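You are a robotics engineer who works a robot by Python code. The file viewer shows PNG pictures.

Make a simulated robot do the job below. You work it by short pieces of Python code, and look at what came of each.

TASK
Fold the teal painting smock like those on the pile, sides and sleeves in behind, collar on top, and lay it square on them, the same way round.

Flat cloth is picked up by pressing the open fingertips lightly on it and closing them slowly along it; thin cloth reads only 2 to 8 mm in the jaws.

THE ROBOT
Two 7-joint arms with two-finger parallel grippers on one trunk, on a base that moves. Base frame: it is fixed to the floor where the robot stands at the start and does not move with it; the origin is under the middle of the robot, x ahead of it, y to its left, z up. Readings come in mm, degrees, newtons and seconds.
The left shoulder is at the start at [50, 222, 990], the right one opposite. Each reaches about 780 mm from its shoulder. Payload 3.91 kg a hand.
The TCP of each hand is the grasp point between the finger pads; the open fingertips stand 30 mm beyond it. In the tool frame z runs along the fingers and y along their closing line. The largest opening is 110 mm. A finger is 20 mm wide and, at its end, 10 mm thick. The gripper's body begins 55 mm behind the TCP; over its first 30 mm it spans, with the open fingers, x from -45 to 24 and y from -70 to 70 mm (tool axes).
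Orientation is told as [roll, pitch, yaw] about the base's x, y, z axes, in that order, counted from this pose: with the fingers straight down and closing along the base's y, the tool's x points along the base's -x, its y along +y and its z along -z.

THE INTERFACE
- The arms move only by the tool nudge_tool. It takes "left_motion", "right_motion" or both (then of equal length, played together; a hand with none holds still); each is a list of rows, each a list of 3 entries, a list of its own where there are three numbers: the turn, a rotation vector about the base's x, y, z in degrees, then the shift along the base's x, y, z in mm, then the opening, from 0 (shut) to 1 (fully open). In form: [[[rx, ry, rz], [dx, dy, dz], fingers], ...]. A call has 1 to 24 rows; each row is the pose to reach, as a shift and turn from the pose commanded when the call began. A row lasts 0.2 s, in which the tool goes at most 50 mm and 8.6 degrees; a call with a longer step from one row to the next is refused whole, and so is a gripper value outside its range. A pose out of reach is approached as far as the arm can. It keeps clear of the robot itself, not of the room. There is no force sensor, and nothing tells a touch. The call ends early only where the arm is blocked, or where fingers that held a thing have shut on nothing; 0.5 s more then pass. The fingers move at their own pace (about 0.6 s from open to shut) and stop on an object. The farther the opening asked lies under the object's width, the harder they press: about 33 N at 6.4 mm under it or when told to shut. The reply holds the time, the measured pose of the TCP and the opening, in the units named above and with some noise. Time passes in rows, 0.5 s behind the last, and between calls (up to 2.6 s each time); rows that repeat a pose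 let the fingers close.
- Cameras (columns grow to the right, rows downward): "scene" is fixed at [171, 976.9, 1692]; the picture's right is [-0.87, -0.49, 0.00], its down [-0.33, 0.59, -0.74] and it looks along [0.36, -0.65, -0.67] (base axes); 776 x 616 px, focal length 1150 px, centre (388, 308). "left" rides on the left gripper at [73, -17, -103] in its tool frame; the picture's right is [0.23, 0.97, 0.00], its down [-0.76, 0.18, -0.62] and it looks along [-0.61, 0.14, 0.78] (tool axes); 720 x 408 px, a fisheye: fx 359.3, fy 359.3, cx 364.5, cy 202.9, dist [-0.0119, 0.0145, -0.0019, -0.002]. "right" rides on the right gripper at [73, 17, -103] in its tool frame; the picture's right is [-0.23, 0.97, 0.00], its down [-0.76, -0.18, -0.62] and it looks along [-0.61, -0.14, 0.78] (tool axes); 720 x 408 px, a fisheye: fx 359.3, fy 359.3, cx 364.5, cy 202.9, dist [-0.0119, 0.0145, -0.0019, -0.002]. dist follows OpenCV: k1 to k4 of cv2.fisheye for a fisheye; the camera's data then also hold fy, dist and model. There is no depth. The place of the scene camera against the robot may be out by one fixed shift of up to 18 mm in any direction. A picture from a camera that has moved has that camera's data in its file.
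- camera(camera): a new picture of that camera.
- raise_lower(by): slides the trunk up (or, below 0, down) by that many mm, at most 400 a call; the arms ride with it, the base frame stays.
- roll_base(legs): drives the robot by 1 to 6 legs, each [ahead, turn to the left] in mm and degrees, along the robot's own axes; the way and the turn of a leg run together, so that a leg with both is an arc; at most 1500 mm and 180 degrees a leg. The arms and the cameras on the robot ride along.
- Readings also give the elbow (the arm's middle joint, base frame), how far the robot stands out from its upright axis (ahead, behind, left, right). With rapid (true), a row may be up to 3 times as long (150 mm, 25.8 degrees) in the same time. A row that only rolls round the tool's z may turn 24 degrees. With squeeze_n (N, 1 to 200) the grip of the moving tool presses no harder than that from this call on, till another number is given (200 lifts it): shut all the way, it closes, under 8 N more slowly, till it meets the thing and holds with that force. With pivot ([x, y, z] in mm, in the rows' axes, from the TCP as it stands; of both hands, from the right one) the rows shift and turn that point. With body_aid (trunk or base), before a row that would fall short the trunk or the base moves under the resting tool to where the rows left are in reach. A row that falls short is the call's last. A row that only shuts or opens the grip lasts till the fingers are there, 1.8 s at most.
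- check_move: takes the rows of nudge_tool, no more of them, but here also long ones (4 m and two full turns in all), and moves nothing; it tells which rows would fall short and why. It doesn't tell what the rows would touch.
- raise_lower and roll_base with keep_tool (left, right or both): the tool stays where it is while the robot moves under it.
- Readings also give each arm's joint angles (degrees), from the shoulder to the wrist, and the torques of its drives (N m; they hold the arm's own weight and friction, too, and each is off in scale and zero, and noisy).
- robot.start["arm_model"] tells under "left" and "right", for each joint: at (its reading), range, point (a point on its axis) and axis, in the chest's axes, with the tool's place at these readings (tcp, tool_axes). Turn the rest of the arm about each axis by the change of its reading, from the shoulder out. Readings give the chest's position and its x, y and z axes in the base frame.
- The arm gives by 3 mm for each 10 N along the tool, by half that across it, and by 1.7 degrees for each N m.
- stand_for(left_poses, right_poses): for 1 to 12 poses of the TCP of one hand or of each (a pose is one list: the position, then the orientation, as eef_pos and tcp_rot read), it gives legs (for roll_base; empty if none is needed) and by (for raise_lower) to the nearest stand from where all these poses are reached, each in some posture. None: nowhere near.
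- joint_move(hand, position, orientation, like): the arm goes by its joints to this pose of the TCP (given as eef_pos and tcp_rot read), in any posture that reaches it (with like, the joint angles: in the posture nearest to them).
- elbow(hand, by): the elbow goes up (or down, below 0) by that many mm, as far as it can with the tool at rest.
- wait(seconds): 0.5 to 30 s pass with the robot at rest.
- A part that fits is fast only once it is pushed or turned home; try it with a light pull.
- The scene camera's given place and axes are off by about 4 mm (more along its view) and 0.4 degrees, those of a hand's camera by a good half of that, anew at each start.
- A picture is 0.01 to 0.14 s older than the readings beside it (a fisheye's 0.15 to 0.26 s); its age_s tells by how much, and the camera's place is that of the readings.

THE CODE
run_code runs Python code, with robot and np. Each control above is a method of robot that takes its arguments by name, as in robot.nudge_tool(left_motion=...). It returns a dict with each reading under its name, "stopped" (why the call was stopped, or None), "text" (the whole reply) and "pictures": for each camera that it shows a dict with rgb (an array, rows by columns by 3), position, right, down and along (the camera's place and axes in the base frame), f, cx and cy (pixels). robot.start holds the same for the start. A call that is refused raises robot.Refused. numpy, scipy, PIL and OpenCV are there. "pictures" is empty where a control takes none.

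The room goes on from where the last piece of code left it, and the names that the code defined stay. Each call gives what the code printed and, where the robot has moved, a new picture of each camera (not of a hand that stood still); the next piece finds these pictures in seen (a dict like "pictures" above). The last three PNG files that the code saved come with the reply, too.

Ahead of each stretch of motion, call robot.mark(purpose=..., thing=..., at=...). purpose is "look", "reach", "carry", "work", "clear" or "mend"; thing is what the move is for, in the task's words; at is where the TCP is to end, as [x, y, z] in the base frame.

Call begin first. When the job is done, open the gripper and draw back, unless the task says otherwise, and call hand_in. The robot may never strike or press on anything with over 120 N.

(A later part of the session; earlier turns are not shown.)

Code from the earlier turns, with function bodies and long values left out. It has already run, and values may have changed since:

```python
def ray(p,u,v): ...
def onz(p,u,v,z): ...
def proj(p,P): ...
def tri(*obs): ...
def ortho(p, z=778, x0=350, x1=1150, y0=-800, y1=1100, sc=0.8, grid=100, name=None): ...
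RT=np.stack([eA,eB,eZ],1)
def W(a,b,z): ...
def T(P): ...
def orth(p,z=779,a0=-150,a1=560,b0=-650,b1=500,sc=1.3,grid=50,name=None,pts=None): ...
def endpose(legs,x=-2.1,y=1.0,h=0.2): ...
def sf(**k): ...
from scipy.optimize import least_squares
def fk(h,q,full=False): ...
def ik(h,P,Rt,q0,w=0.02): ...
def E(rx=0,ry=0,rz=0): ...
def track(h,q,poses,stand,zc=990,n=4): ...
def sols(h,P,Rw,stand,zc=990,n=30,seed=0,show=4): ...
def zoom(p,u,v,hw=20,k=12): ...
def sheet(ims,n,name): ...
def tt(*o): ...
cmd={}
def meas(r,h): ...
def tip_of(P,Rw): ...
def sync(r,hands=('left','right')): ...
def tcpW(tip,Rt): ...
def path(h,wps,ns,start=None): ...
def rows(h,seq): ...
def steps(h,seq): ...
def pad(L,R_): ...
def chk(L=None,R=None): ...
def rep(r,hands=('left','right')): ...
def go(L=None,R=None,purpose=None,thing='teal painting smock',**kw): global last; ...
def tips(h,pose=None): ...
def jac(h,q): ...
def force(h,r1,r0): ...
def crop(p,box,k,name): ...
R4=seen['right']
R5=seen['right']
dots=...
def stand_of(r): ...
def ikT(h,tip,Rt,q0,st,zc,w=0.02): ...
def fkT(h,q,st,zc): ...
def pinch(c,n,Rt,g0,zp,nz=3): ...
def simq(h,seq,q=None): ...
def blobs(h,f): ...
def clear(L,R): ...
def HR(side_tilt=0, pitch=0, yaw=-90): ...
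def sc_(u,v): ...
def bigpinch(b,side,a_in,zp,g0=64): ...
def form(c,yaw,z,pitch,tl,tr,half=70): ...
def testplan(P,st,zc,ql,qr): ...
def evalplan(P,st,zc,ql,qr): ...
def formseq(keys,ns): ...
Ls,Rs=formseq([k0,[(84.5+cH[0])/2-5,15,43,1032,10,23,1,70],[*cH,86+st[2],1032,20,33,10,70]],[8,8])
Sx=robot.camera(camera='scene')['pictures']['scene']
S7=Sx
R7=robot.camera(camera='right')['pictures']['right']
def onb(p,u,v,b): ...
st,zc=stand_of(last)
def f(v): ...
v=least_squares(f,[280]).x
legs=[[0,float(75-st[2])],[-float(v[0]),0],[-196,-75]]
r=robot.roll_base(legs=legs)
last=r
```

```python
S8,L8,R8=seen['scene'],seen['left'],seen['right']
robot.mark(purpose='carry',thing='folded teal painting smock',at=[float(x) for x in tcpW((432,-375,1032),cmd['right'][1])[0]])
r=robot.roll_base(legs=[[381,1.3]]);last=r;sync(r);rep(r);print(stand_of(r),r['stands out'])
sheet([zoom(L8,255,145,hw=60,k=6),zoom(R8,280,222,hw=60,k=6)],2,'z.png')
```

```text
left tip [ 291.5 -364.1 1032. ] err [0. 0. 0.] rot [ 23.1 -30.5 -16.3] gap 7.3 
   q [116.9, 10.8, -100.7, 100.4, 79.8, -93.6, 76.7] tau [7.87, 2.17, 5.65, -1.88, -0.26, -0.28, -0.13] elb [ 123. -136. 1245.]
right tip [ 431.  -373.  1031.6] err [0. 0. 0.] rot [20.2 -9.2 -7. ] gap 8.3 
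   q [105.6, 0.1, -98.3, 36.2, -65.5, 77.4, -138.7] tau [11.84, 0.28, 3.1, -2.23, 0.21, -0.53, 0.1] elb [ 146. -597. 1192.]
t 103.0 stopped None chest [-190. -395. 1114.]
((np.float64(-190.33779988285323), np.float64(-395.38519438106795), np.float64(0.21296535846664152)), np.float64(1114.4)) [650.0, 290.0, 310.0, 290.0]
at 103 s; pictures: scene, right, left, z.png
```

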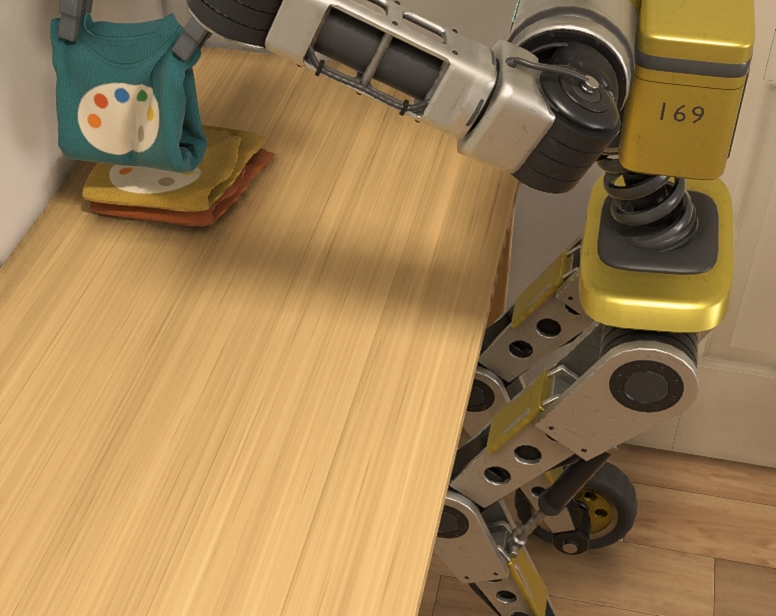

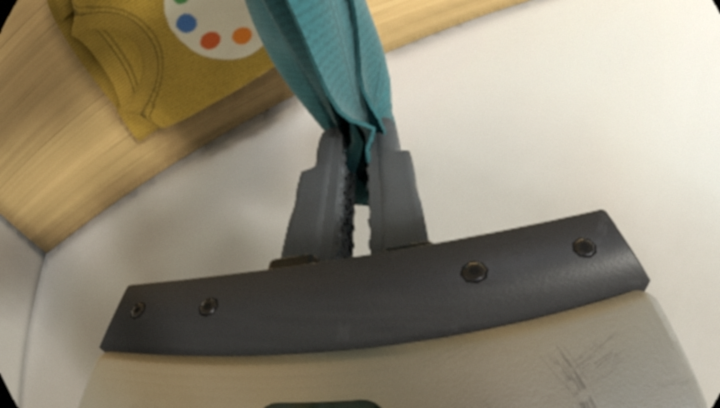

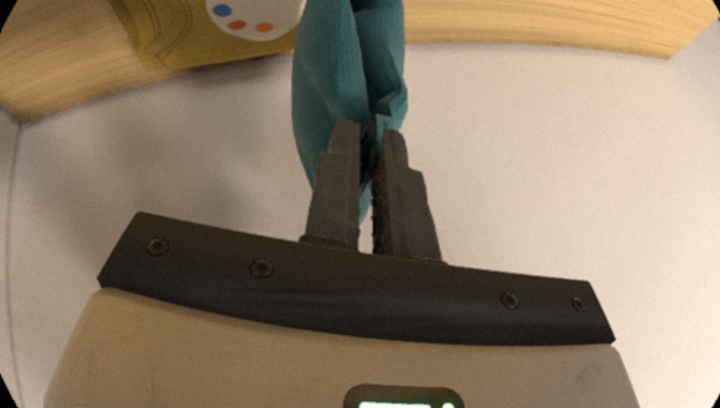

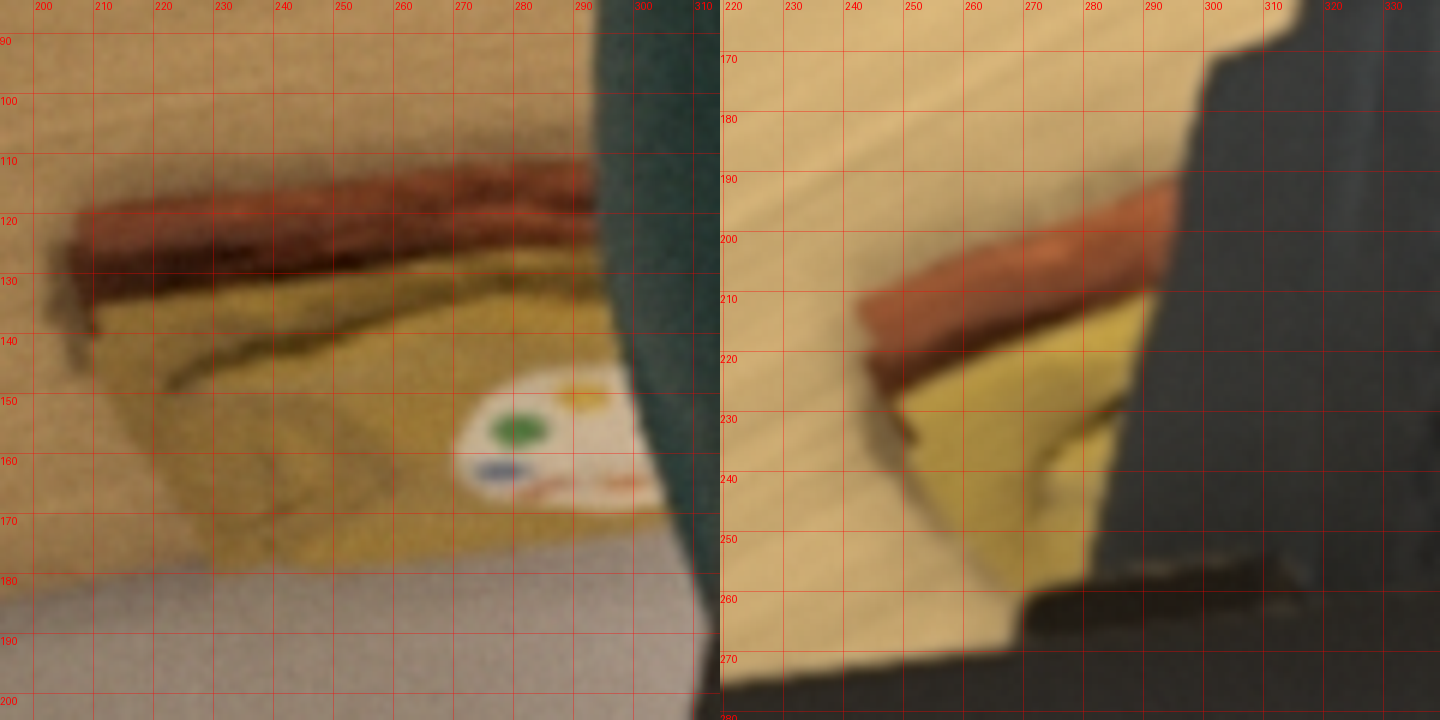

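```python
S9,L9,R9=seen['scene'],seen['left'],seen['right']
print('blue',tt(sc_(*dots['blue'][0]),(R9,186.5,23),(L9,222,10),(L8,278,163)))
print('red',tt(sc_(*dots['red'][0]),(R9,210,40),(L9,237,25)))
print('orange',tt(sc_(*dots['orange'][0]),(R9,242.5,36),(L9,264.5,27.5)))
print('green',tt(sc_(*dots['green'][0]),(L8,281,156)))
print('hem far',tt(sc_(140,114.5),(R9,138,141),(L9,146,70)))
print('hem near',tt(sc_(266.5,137),(L8,209,135.5),(R8,247.5,228.5),(R4,130,259.5)))
print('red hem near',tt(sc_(275,154),(L8,207,120),(R8,241.5,212),(R4,133.5,238)))
orth(R9,z=812,a0=220,a1=540,b0=-620,b1=-300,sc=3,grid=20,name='r.png')
crop(S9,(30,0,300,250),5,'z.png')
for uv in [(60,152),(110,164),(150,167),(182,172),(205,150)]:
    print(uv,[onb(S9,uv[0]+2.5,uv[1]+1.5,b).round() for b in (-370,-355,-340)])
```

```text
blue (array([ 381.3, -443.2,  827. ]), [5.7, 3.9, 3.2, 1.8])
red (array([ 406.4, -432.9,  825.8]), [5.8, 3.9, 2.9])
orange (array([ 417.9, -406.4,  824.6]), [6.0, 4.4, 2.6])
green (array([ 348.9, -433.2,  827.8]), [0.3, 0.3])
hem far (array([ 456.5, -550.9,  813.8]), [6.7, 5.2, 3.2])
hem near (array([ 261.8, -540. ,  809.3]), [1.2, 1.9, 1.7, 1.4])
red hem near (array([ 251.6, -539.4,  785.3]), [2.6, 1.7, 1.8, 1.9])
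(60, 152) [array([ 478., -370.,  866.]), array([ 469., -355.,  878.]), array([ 460., -340.,  889.])]
(110, 164) [array([ 412., -370.,  858.]), array([ 404., -355.,  869.]), array([ 396., -340.,  881.])]
(150, 167) [array([ 359., -370.,  861.]), array([ 351., -355.,  873.]), array([ 344., -340.,  884.])]
(182, 172) [array([ 317., -370.,  860.]), array([ 310., -355.,  872.]), array([ 303., -340.,  883.])]
(205, 150) [array([ 283., -370.,  898.]), array([ 277., -355.,  909.]), array([ 270., -340.,  920.])]
at 103 s; pictures: r.png, z.png
```

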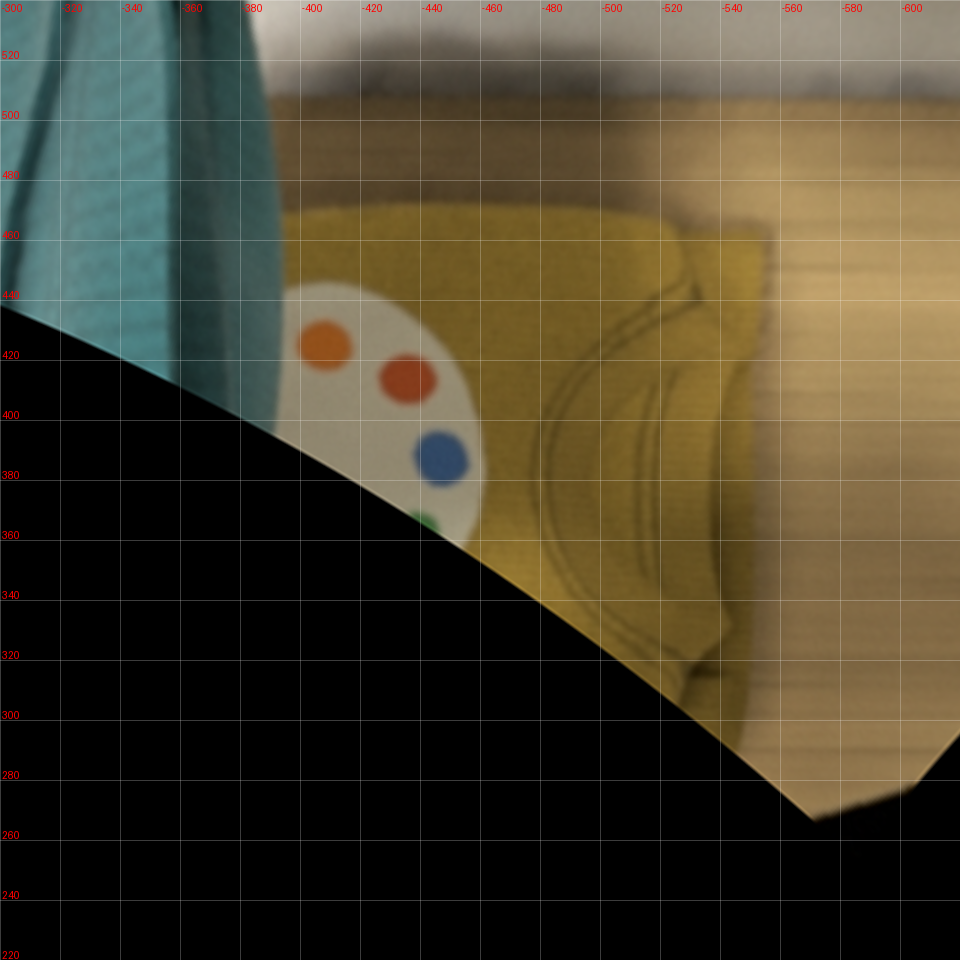

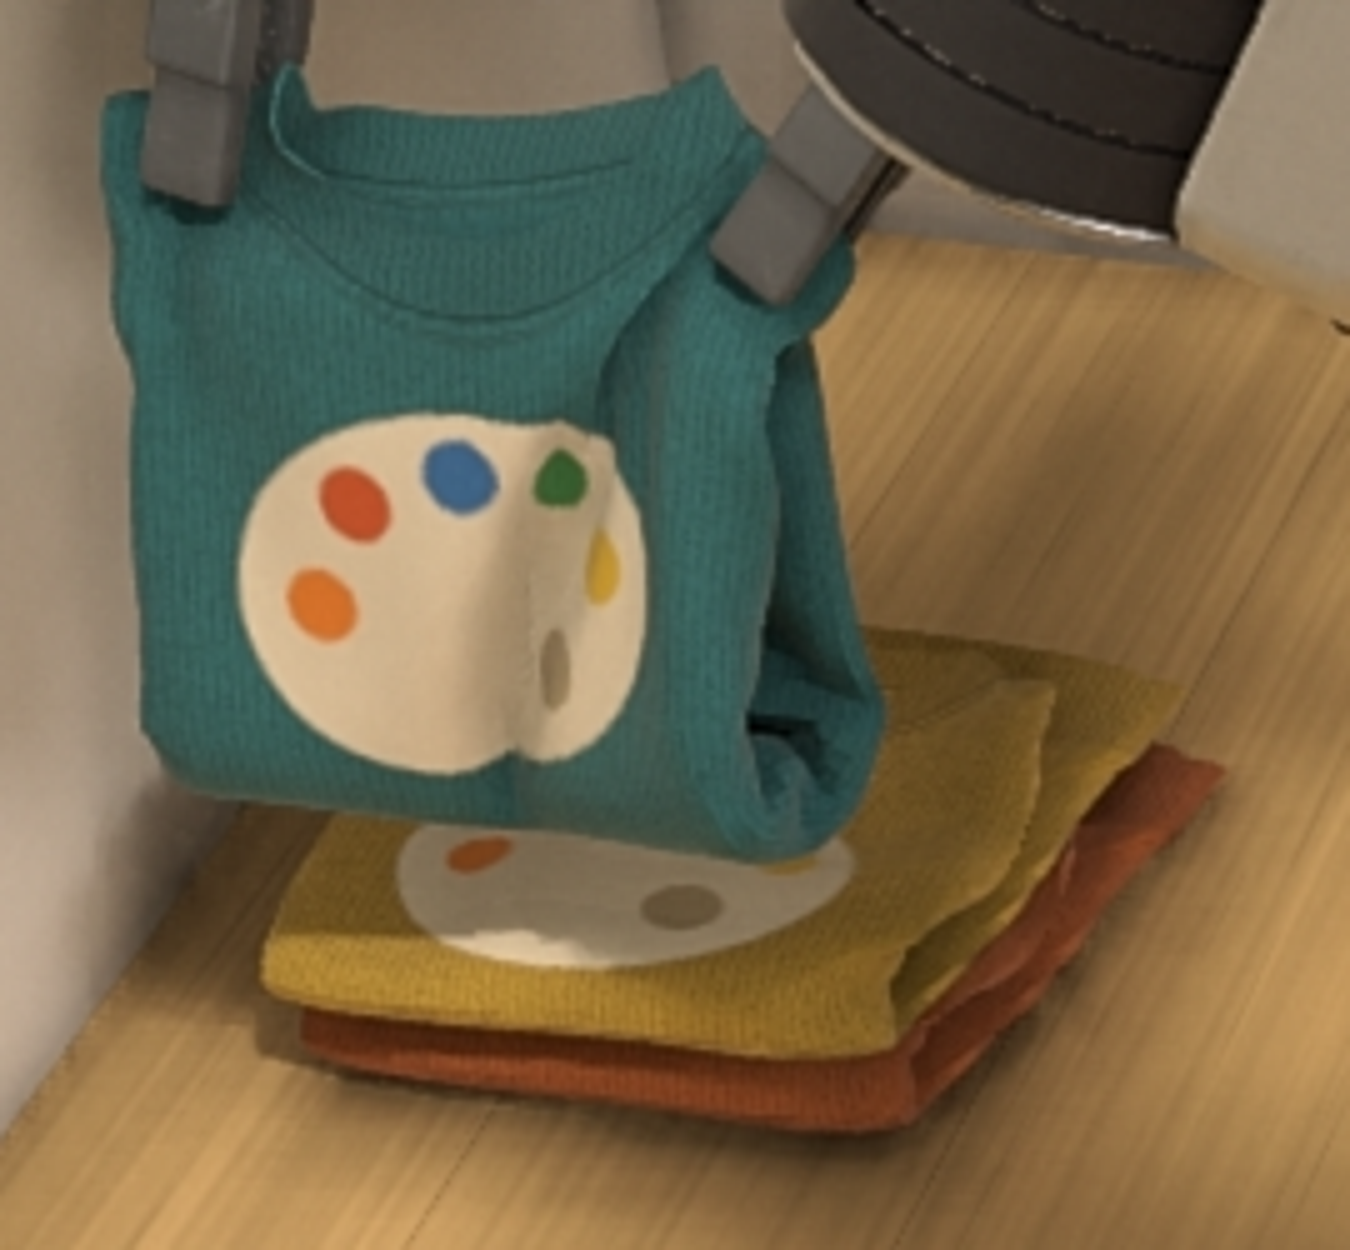

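```python
pl,pr=cmd['left'][0],cmd['right'][0];c=(pl+pr)/2;yaw=np.degrees(np.arctan2(-(pl-pr)[0],(pl-pr)[1]));print(c,yaw)
k0=[c[0],c[1],yaw,c[2],20,33,10,70]
keys=[k0,[372,-380,87.5,1000,21,34,12,71],[374,-402,88,980,20,33,11,71],[374,-450,88,948,17,32,10,71.5],[374,-487,88,897,13,31,9,72],[374,-502,88,856,11,30,8,72]]
Ls,Rs=formseq(keys,[3,2,3,3,3])
clear(Ls,Rs);chk(L=Ls,R=Rs)
for q,e,f_ in simq('right',Rs)[::3]: print(q.round(),f_[2][3].round())
```

```text
[ 361.26291362 -368.52076236 1031.81551717] 86.3369553746007
clear [15 14 14 14 15 15 16 17 17 18 18 18 17 16] ikerr 0.0 0.0
 qL [  95.  -14. -110.   73.   69.  -80.   87.] qR [  91.   13. -106.   43.  -72.   68. -150.]
L 14 [21.9  1.5]
R 14 [21.9  1.5]
every row is in reach
[ 104.    1.  -99.   38.  -66.   75. -139.] [ 150. -604. 1186.]
[ 101.    4.  -99.   41.  -67.   71. -141.] [ 153. -619. 1171.]
[ 100.   10. -101.   44.  -68.   71. -144.] [ 154. -647. 1160.]
[  96.   13. -104.   46.  -70.   70. -147.] [ 153. -666. 1142.]
[  92.   14. -106.   44.  -72.   68. -149.] [ 155. -667. 1121.]
at 104 s; pictures: scene
```

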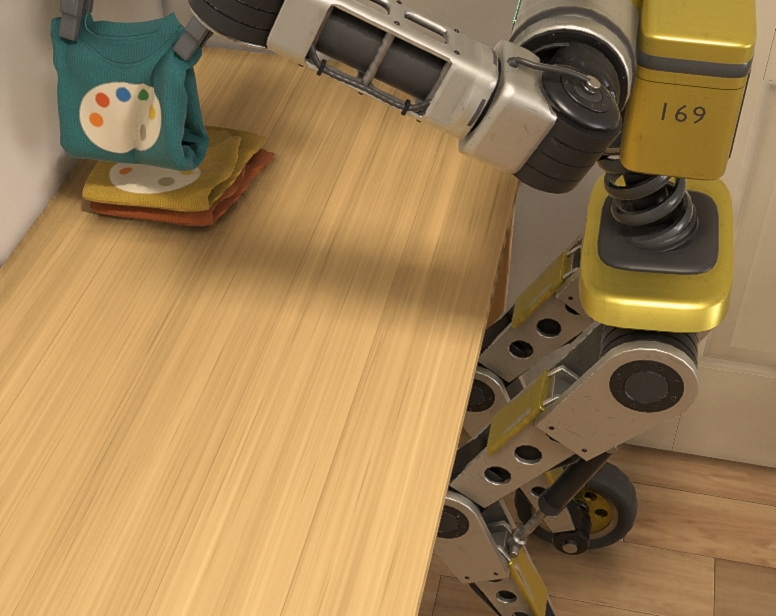

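```python
r=go(L=Ls[:8],R=Rs[:8],purpose='carry',thing='folded teal painting smock')
Sx=robot.camera(camera='scene')['pictures']['scene'];crop(Sx,(30,0,300,250),5,'z.png')
```

```text
left tip [ 300.5 -447.3  949.3] err [-2.   0.2  1.3] rot [ 20.  -30.6 -12.3] gap 7.3 
   q [106.3, -5.5, -104.8, 84.8, 74.4, -89.3, 83.5] tau [8.33, 3.32, 5.79, -1.08, -0.1, -0.3, -0.05] elb [ 142. -220. 1192.]
right tip [ 443.7 -452.5  949.4] err [-1.7 -0.   1.4] rot [17.5 -9.5 -5. ] gap 8.3 
   q [98.6, 11.7, -100.8, 45.7, -69.3, 71.4, -144.5] tau [11.86, -0.58, 3.73, -2.11, 0.12, -0.49, 0.03] elb [ 152. -658. 1155.]
t 106.5 stopped None chest [-192. -395. 1114.]
at 107 s; pictures: scene, right, left, z.png
```

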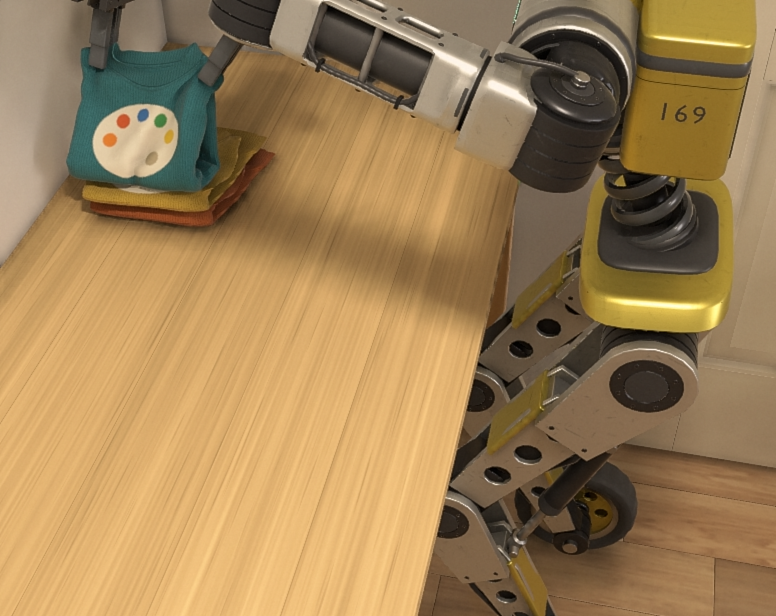

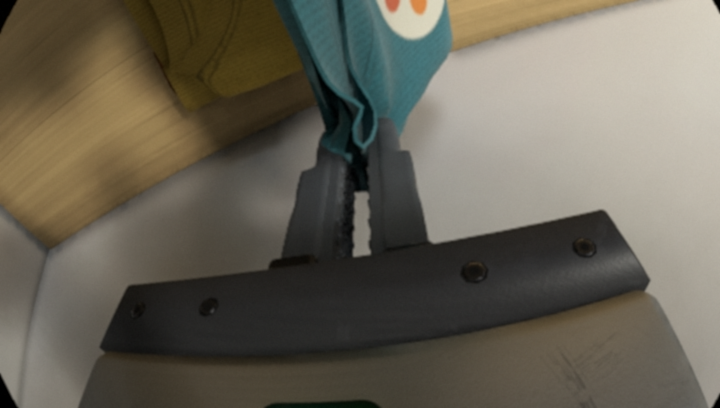

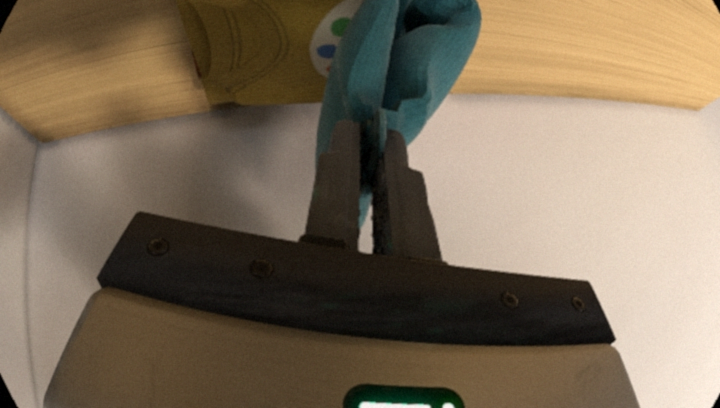

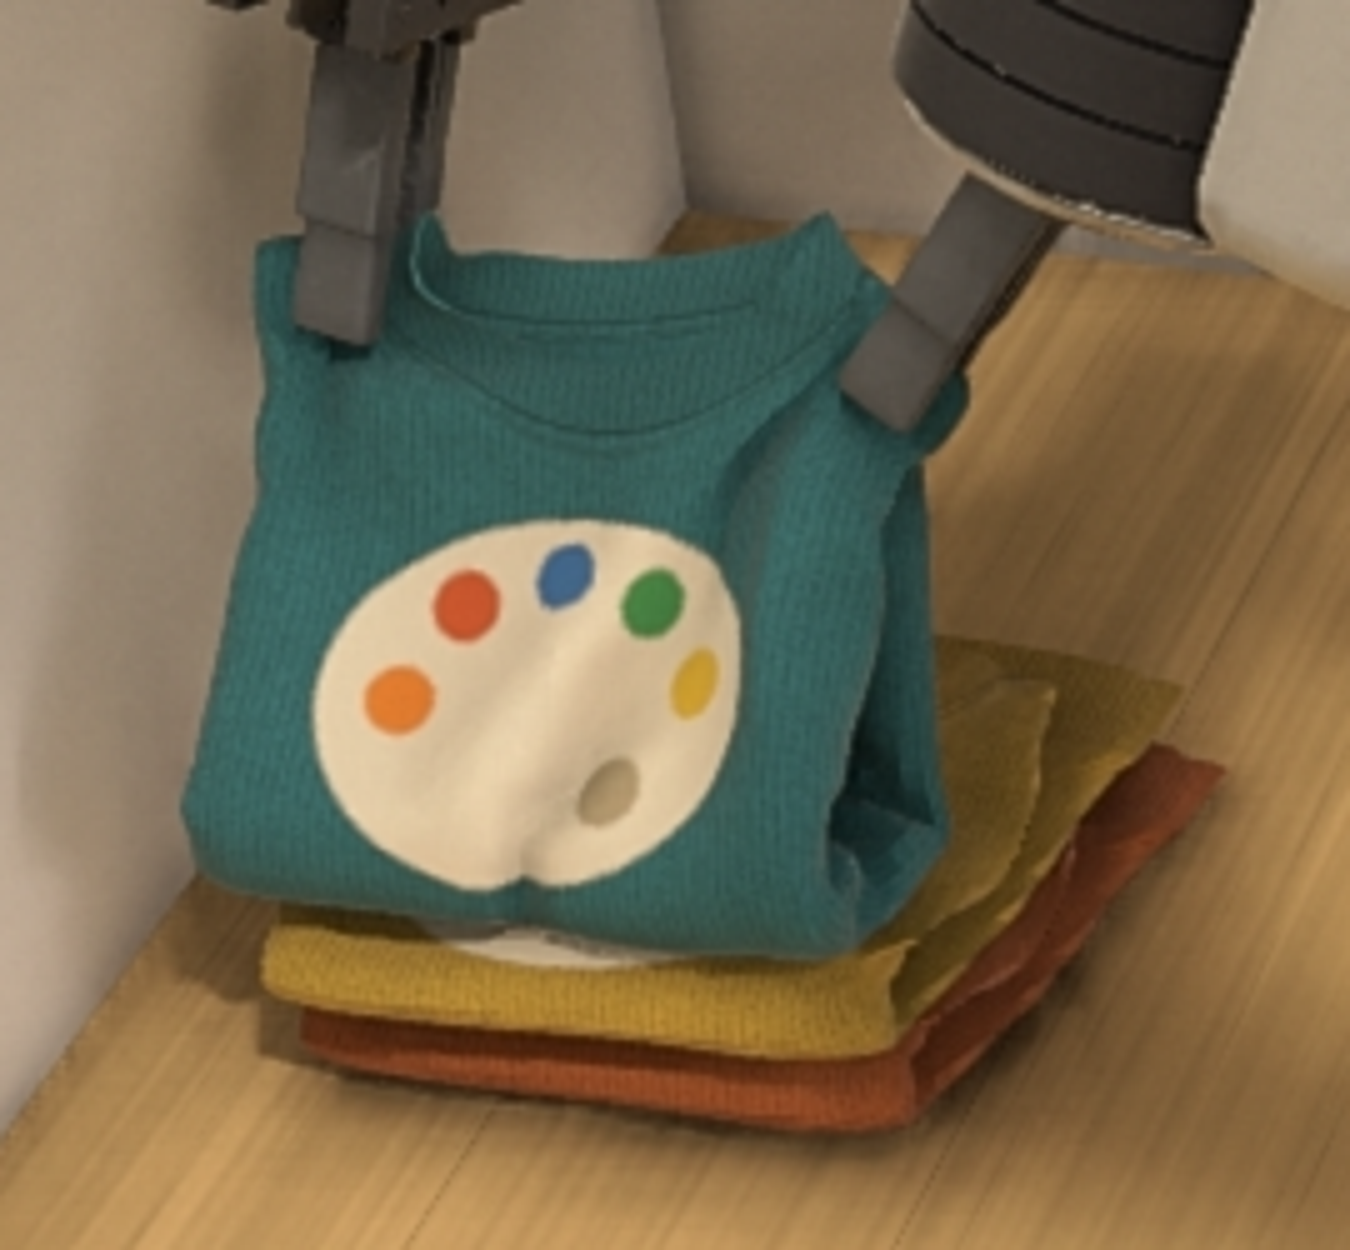

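```python
Sa,La,Ra=Sx,seen['left'],seen['right']
for n,uv in dict(far=(67,163),farlow=(72,177),mid=(135,184),near=(200,190),nearback=(219,166)).items():
    print(n,[T(onz(Sa,uv[0]+2.5,uv[1]+1.5,z)).round() for z in (825,835,845,855)])
print('yellow',[T(onz(*sc_(*uv),812)).round() for uv in [(82,194),(150,206),(209,209)]])
print('far corner',tt((Sa,69.5,164.5),(Ra,451,47)))
print('orange',tt((Sa,112.5,141.5),(Ra,419,3)))
for h in('left','right'):
    P,Rw=meas(last,h);print(h,proj(Sa,tip_of(P,Rw)).round(1),[proj(Sa,tip_of(P,Rw)+Rw@[x,14,0]).round(1) for x in(-10,10)])
for z in (825,840): print(z,T(onz(Ra,451,47,z)).round(),T(onz(La,480,15,z)).round())
```

```text
far [array([ 491., -403.,  825.]), array([ 483., -390.,  835.]), array([ 476., -377.,  845.]), array([ 468., -364.,  855.])]
farlow [array([ 472., -375.,  825.]), array([ 465., -363.,  835.]), array([ 457., -350.,  845.]), array([ 450., -338.,  855.])]
mid [array([ 387., -378.,  825.]), array([ 381., -366.,  835.]), array([ 374., -353.,  845.]), array([ 368., -340.,  855.])]
near [array([ 302., -384.,  825.]), array([ 297., -371.,  835.]), array([ 291., -358.,  845.]), array([ 286., -346.,  855.])]
nearback [array([ 296., -439.,  825.]), array([ 290., -425.,  835.]), array([ 285., -412.,  845.]), array([ 279., -399.,  855.])]
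yellow [array([ 454., -360.,  812.]), array([ 360., -355.,  812.]), array([ 285., -364.,  812.])]
far corner (array([ 466.3, -360.5,  858.1]), [0.5, 0.5])
orange (array([ 417.5, -388.8,  881.2]), [1.4, 1.4])
left [210.   79.9] [array([212.3,  87.7]), array([199.3,  77.3])]
right [102.7  65. ] [array([104.9,  69.8]), array([90.2, 65. ])]
825 [ 485. -343.  825.] [ 334. -327.  825.]
840 [ 477. -351.  840.] [ 321. -339.  840.]
at 107 s; pictures: none, as the robot has not moved
```

```python
r=go(L=Ls[8:],R=Rs[8:],purpose='carry',thing='folded teal painting smock')
Sx=robot.camera(camera='scene')['pictures']['scene'];crop(Sx,(40,40,310,250),5,'z.png')
Lx=robot.camera(camera='left')['pictures']['left'];Rx=robot.camera(camera='right')['pictures']['right']
orth(Rx,z=822,a0=260,a1=520,b0=-620,b1=-300,sc=3,grid=20,name='r.png');orth(Lx,z=822,a0=220,a1=520,b0=-620,b1=-300,sc=3,grid=20,name='l.png')
```

```text
left tip [ 299.6 -499.5  857.5] err [-2.5 -0.1  1.5] rot [ 12.7 -29.8  -8.4] gap 7.3 
   q [95.0, -13.7, -109.7, 73.8, 68.9, -80.0, 87.8] tau [7.74, 1.37, 5.29, -0.74, -0.07, -0.07, -0.05] elb [ 142. -261. 1131.]
right tip [ 444.2 -504.   856.8] err [-1.8  0.5  0.8] rot [11.  -7.9 -3.4] gap 8.1 
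   q [90.8, 13.3, -104.5, 43.2, -73.6, 68.4, -149.5] tau [11.87, 0.19, 3.07, -1.8, -0.12, -0.46, 0.04] elb [ 154. -666. 1113.]
t 108.2 stopped None chest [-192. -395. 1113.]
at 108 s; pictures: scene, right, left, z.png, r.png, l.png
```

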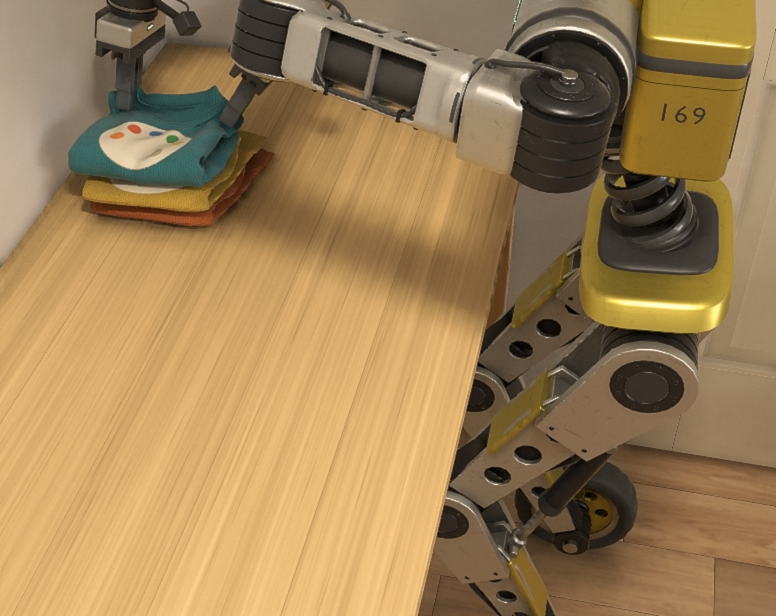

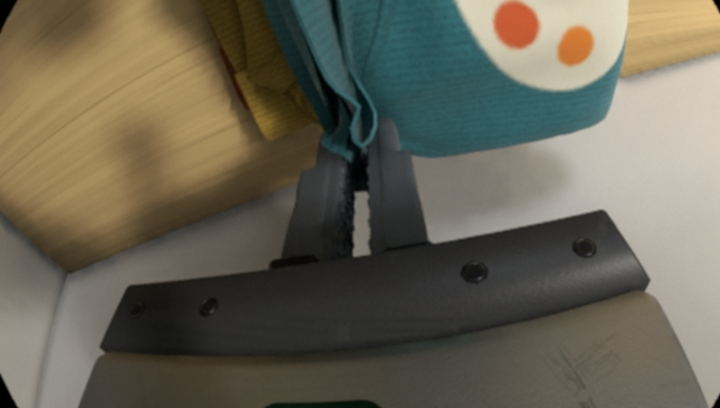

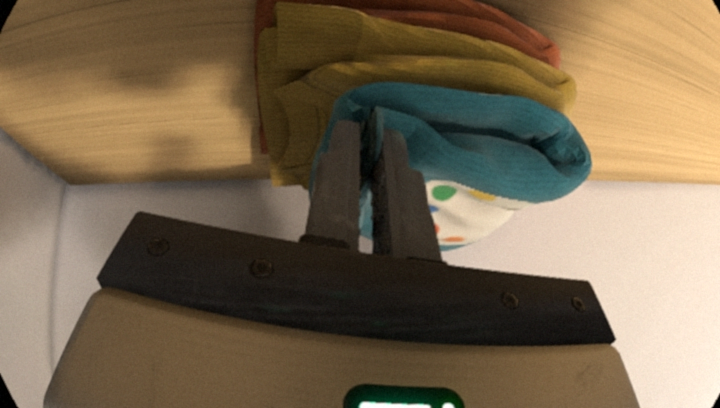

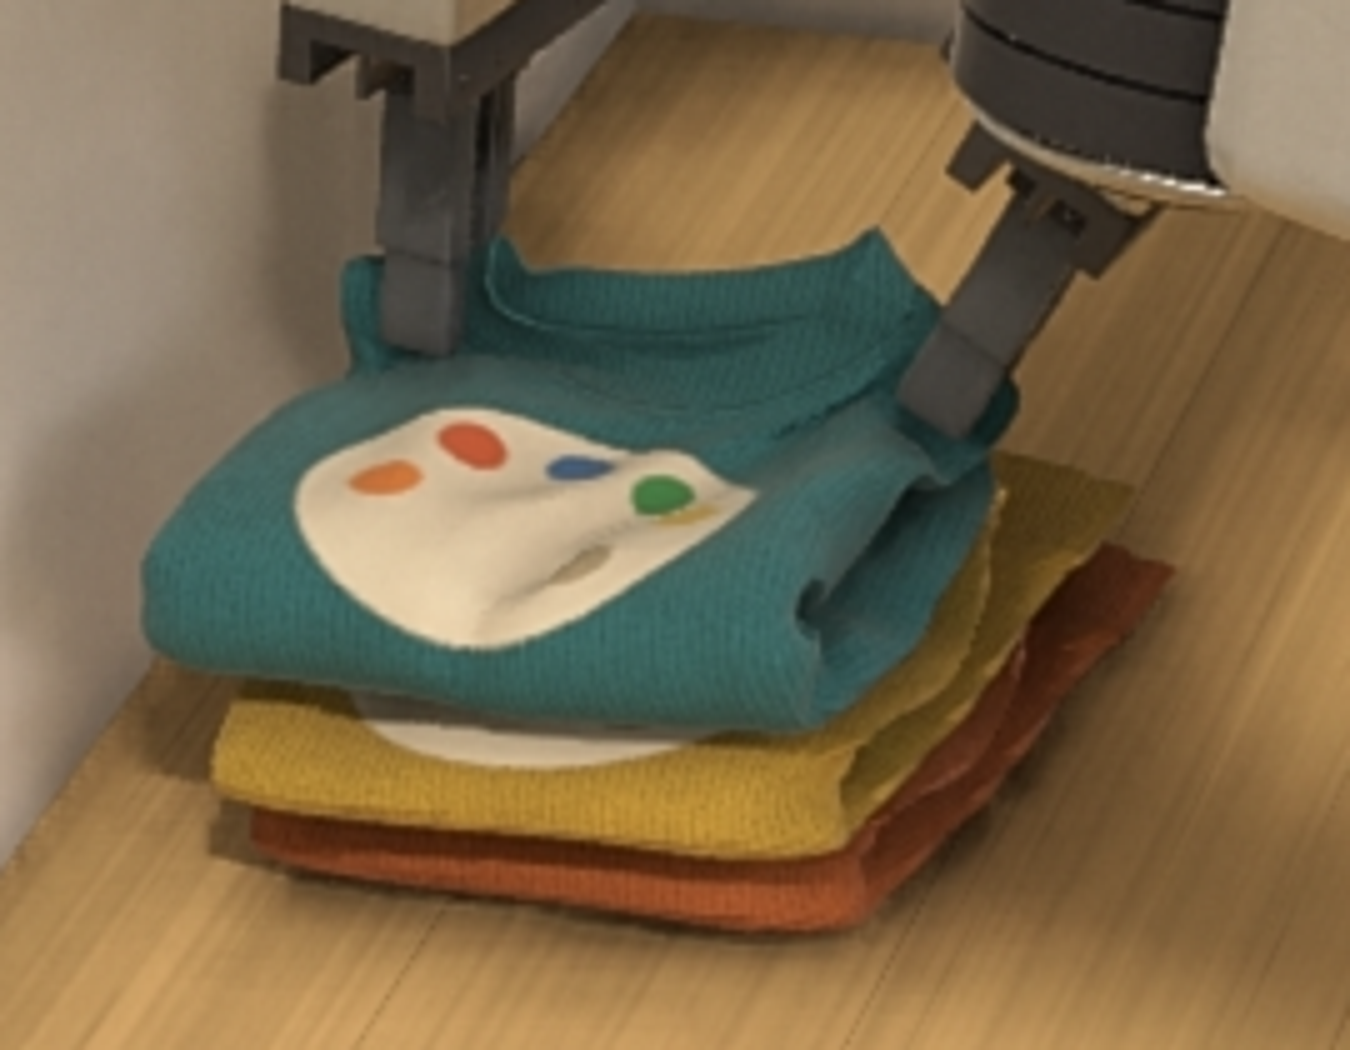

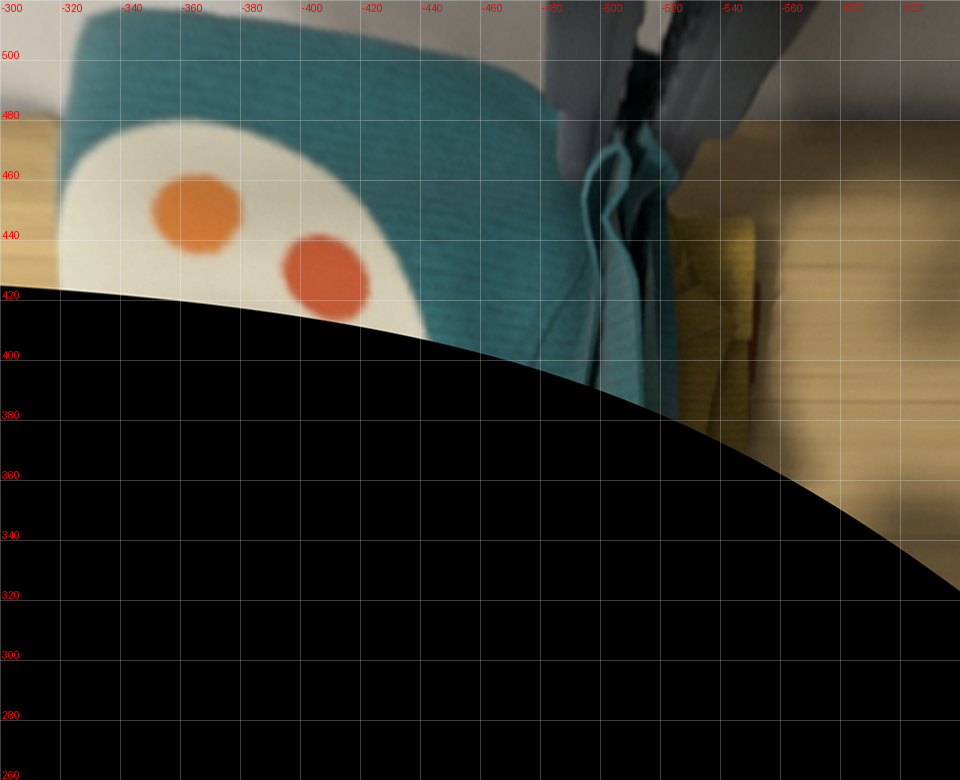

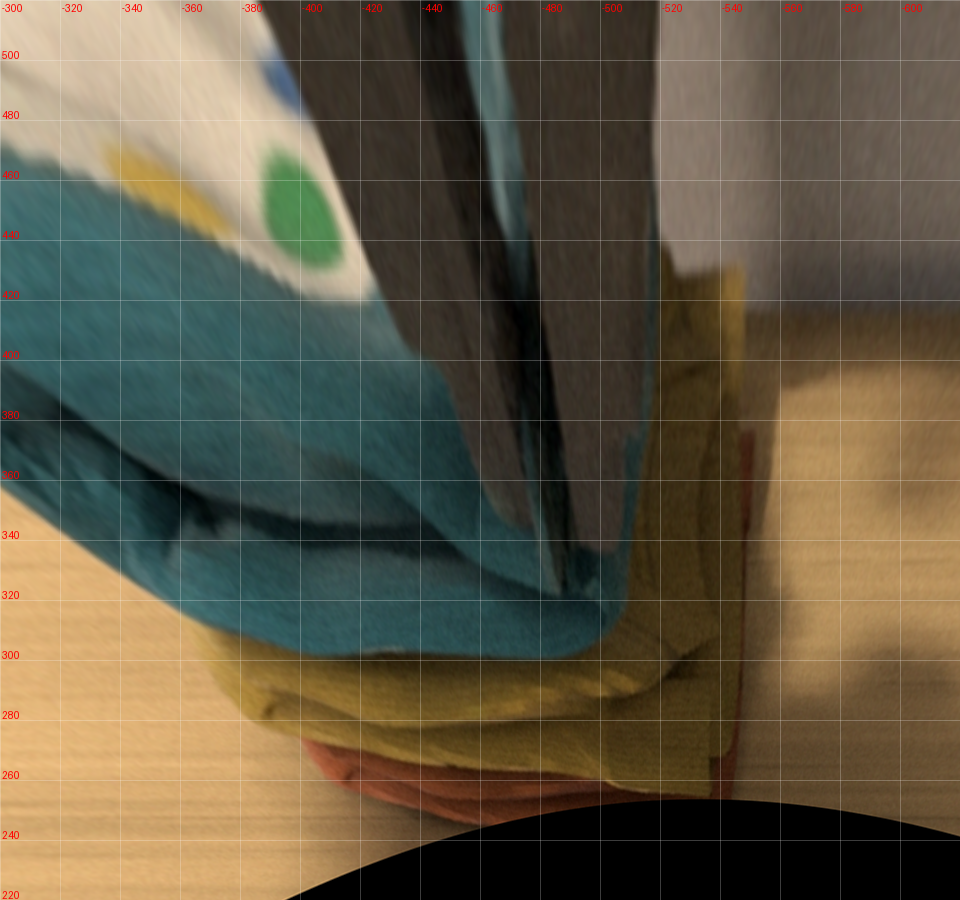

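```python
Sb,Lb,Rb=Sx,Lx,Rx
def sb(u,v): return (Sb,u+2.5,v+1.5)
print('orange',tt(sb(117,135.5),(Rb,575.5,46)),'red',tt(sb(134.5,129),(Rb,516,25)),'green',tt(sb(172.5,139),(Lb,444,192.5)))
print('far corner',tt(sb(69,155),(Rb,603,121)))
print('near corner',tt(sb(201,165),(Lb,575,178)),tt(sb(203,184),(Lb,588,160)))
print('yellow near fold corner',tt(sb(209,209),(Lb,572,78)))
for z in (840,850,860): print(z,[T(onz(*sb(*uv),z)).round()[:2] for uv in [(69,168),(135,184),(201,186)]],T(onz(Rb,628,20,z)).round(),T(onz(Rb,520,145,z)).round(),T(onz(Lb,470,92,z)).round())
crop(Lb,(240,0,620,260),4,'l.png')
```

```text
orange (array([ 418.1, -412. ,  872.3]), [0.4, 0.4]) red (array([ 405.8, -438.1,  867.1]), [0.6, 0.6]) green (array([ 356. , -440.7,  857.4]), [0.6, 0.6])
far corner (array([ 472.1, -376.4,  860.9]), [3.1, 3.1])
near corner (array([ 299.2, -384.5,  867.7]), [4.3, 4.3]) (array([ 295.7, -369. ,  854. ]), [8.3, 8.3])
yellow near fold corner (array([ 289.3, -370.4,  808.5]), [2.0, 2.0])
840 [array([ 473., -374.]), array([ 378., -359.]), array([ 296., -373.])] [ 428. -340.  840.] [ 494. -419.  840.] [ 281. -454.  840.]
850 [array([ 465., -361.]), array([ 371., -347.]), array([ 290., -360.])] [ 423. -352.  850.] [ 484. -425.  850.] [ 269. -462.  850.]
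860 [array([ 457., -348.]), array([ 365., -334.]), array([ 285., -347.])] [ 418. -364.  860.] [ 474. -432.  860.] [ 257. -470.  860.]
at 108 s; pictures: l.png
```

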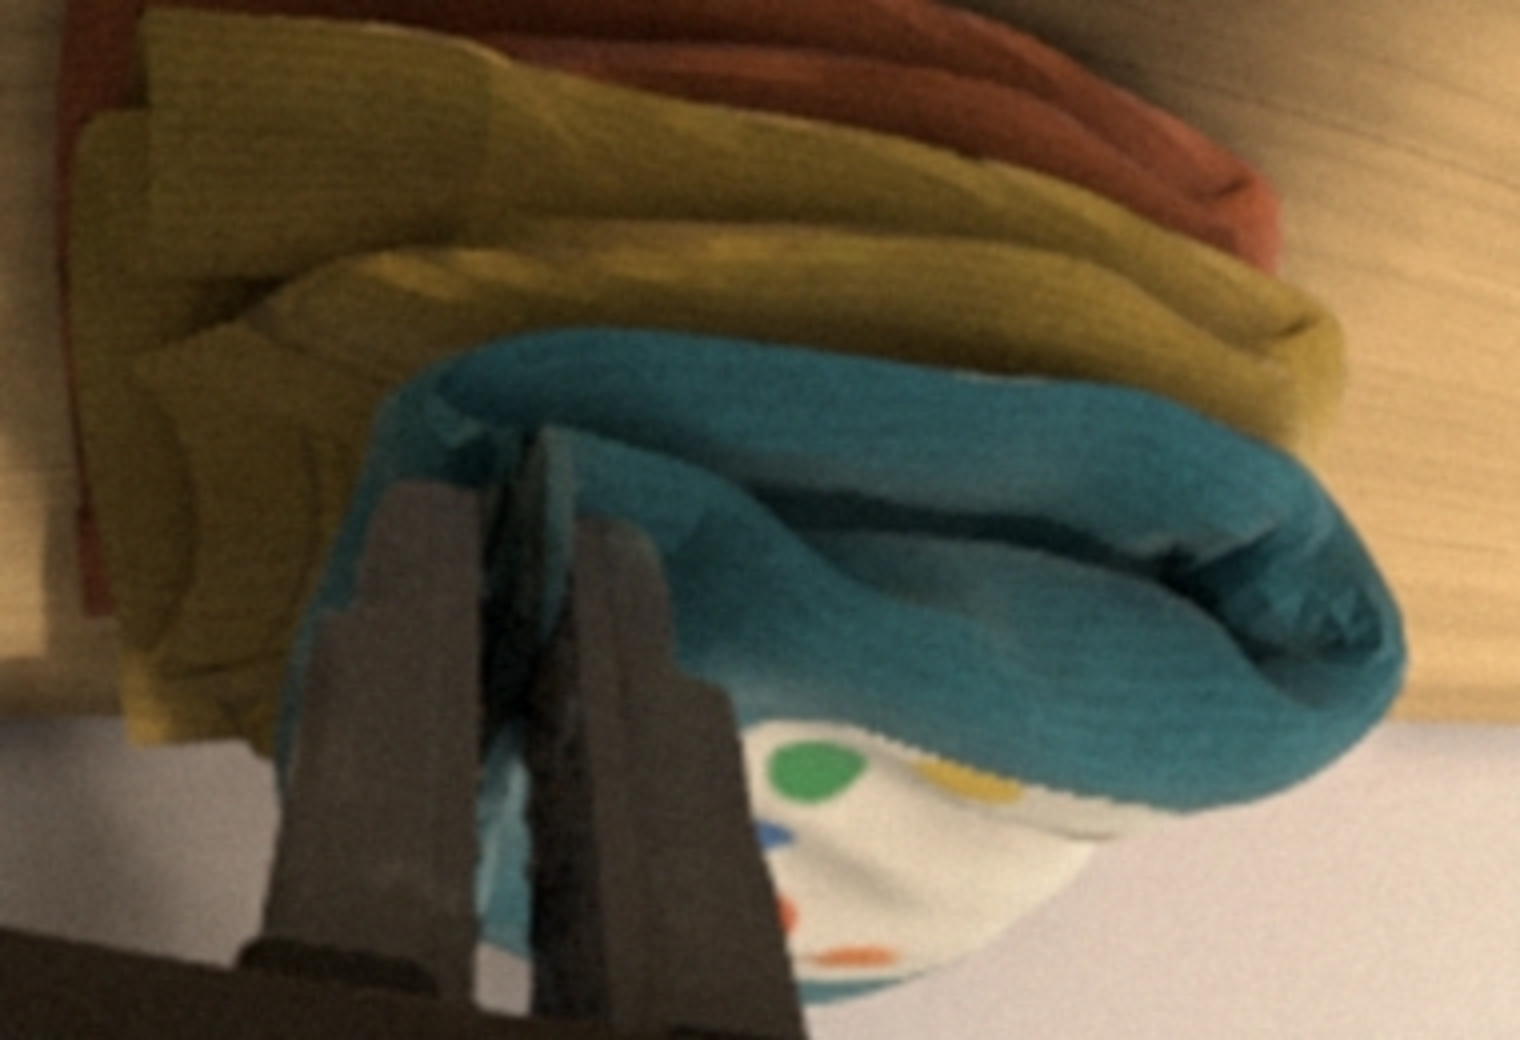

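```python
keys=[([373,-503,88,849,11,30,8,72],0),([373,-506,88,848,11,30,8,72],18),([373,-513,88,848,10,30,8,72],32),([373,-524,88,849,9,30,8,72],42),([373,-536,88,853,8,30,8,72],46),([372,-544,88,868,6,30,8,73],46),([368,-544,88,900,5,30,8,74],46),([360,-538,88,935,4,30,8,76],46)]
Ls=[];Rs=[]
for k,g in keys:
    l,r_=form(k[:2],*k[2:]);Ls.append((l[0],l[1],g));Rs.append((r_[0],r_[1],g))
clear(Ls,Rs);chk(L=Ls,R=Rs)
print([f_[2][3].round() for q,e,f_ in simq('right',Rs)][-3:],[q[1].round() for q,e,f_ in simq('left',Ls)])
```

```text
clear [15 15 14 12 10  8  9 13] ikerr 0.0 0.0
 qL [ 102.  -14. -100.   75.   74.  -83.   88.] qR [ 101.   17. -106.   48.  -75.   78. -147.]
L 8 [37.  2.]
R 8 [36.1  2. ]
every row is in reach
[array([ 150., -681., 1124.]), array([ 149., -683., 1142.]), array([ 146., -683., 1161.])] [np.float64(-14.0), np.float64(-15.0), np.float64(-15.0), np.float64(-17.0), np.float64(-18.0), np.float64(-18.0), np.float64(-16.0), np.float64(-14.0)]
at 108 s; pictures: scene
```

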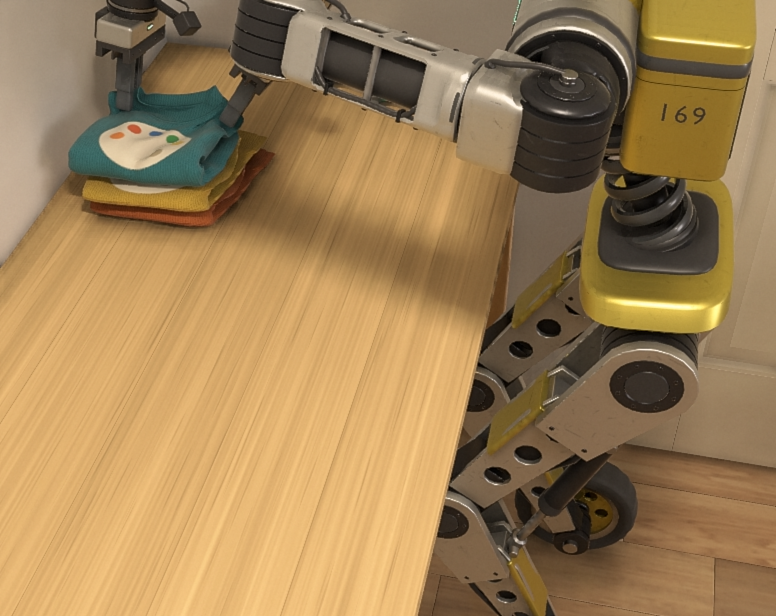

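```python
keys=[([373,-503,88,849,11,30,8,72],0),([373,-506,88,848,11,30,8,72],18),([373,-513,88,848,10,30,8,72],32),([372,-523,88,849,8,30,7,73],42),([371,-534,88,853,6,30,7,74],46),([369,-541,88,868,4,31,7,77],46),([362,-538,88,900,3,31,7,82],46),([352,-530,88,935,2,31,7,88],46)]
Ls=[];Rs=[]
for k,g in keys:
    l,r_=form(k[:2],*k[2:]);Ls.append((l[0],l[1],g));Rs.append((r_[0],r_[1],g))
clear(Ls,Rs);chk(L=Ls,R=Rs)
r=go(L=Ls,R=Rs,purpose='clear',thing='folded teal painting smock')
Sx=robot.camera(camera='scene')['pictures']['scene'];crop(Sx,(40,40,310,250),5,'z.png')
Lx=robot.camera(camera='left')['pictures']['left'];Rx=robot.camera(camera='right')['pictures']['right']
orth(Rx,z=835,a0=260,a1=520,b0=-620,b1=-300,sc=3,grid=20,name='r.png');crop(Lx,(240,0,620,260),4,'l.png')
```

```text
clear [15 15 14 11 11 13 16 20] ikerr 0.0 0.0
 qL [ 102.  -10. -100.   84.   72.  -83.   94.] qR [ 100.   12. -107.   42.  -75.   81. -149.]
L 8 [39.5  2.2]
R 8 [36.2  2.2]
every row is in reach
left tip [ 262.2 -527.7  935.9] err [-1.8 -0.8  0.9] rot [  2.4 -31.   -3.3] gap 46.3 
   q [102.0, -10.5, -99.6, 84.3, 71.9, -83.1, 94.5] tau [7.41, 2.35, 5.71, -1.35, -0.22, -0.06, -0.08] elb [ 141. -246. 1172.]
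right tip [ 438.  -533.2  936.2] err [-1.9 -0.2  1.2] rot [ 2.2 -7.  -2.3] gap 46.3 
   q [99.9, 12.9, -105.8, 43.6, -75.4, 80.7, -148.3] tau [11.47, -0.25, 3.31, -2.36, -0.07, -0.17, 0.0] elb [ 150. -665. 1160.]
t 111.1 stopped None chest [-192. -396. 1115.]
at 111 s; pictures: scene, right, left, z.png, r.png, l.png
```

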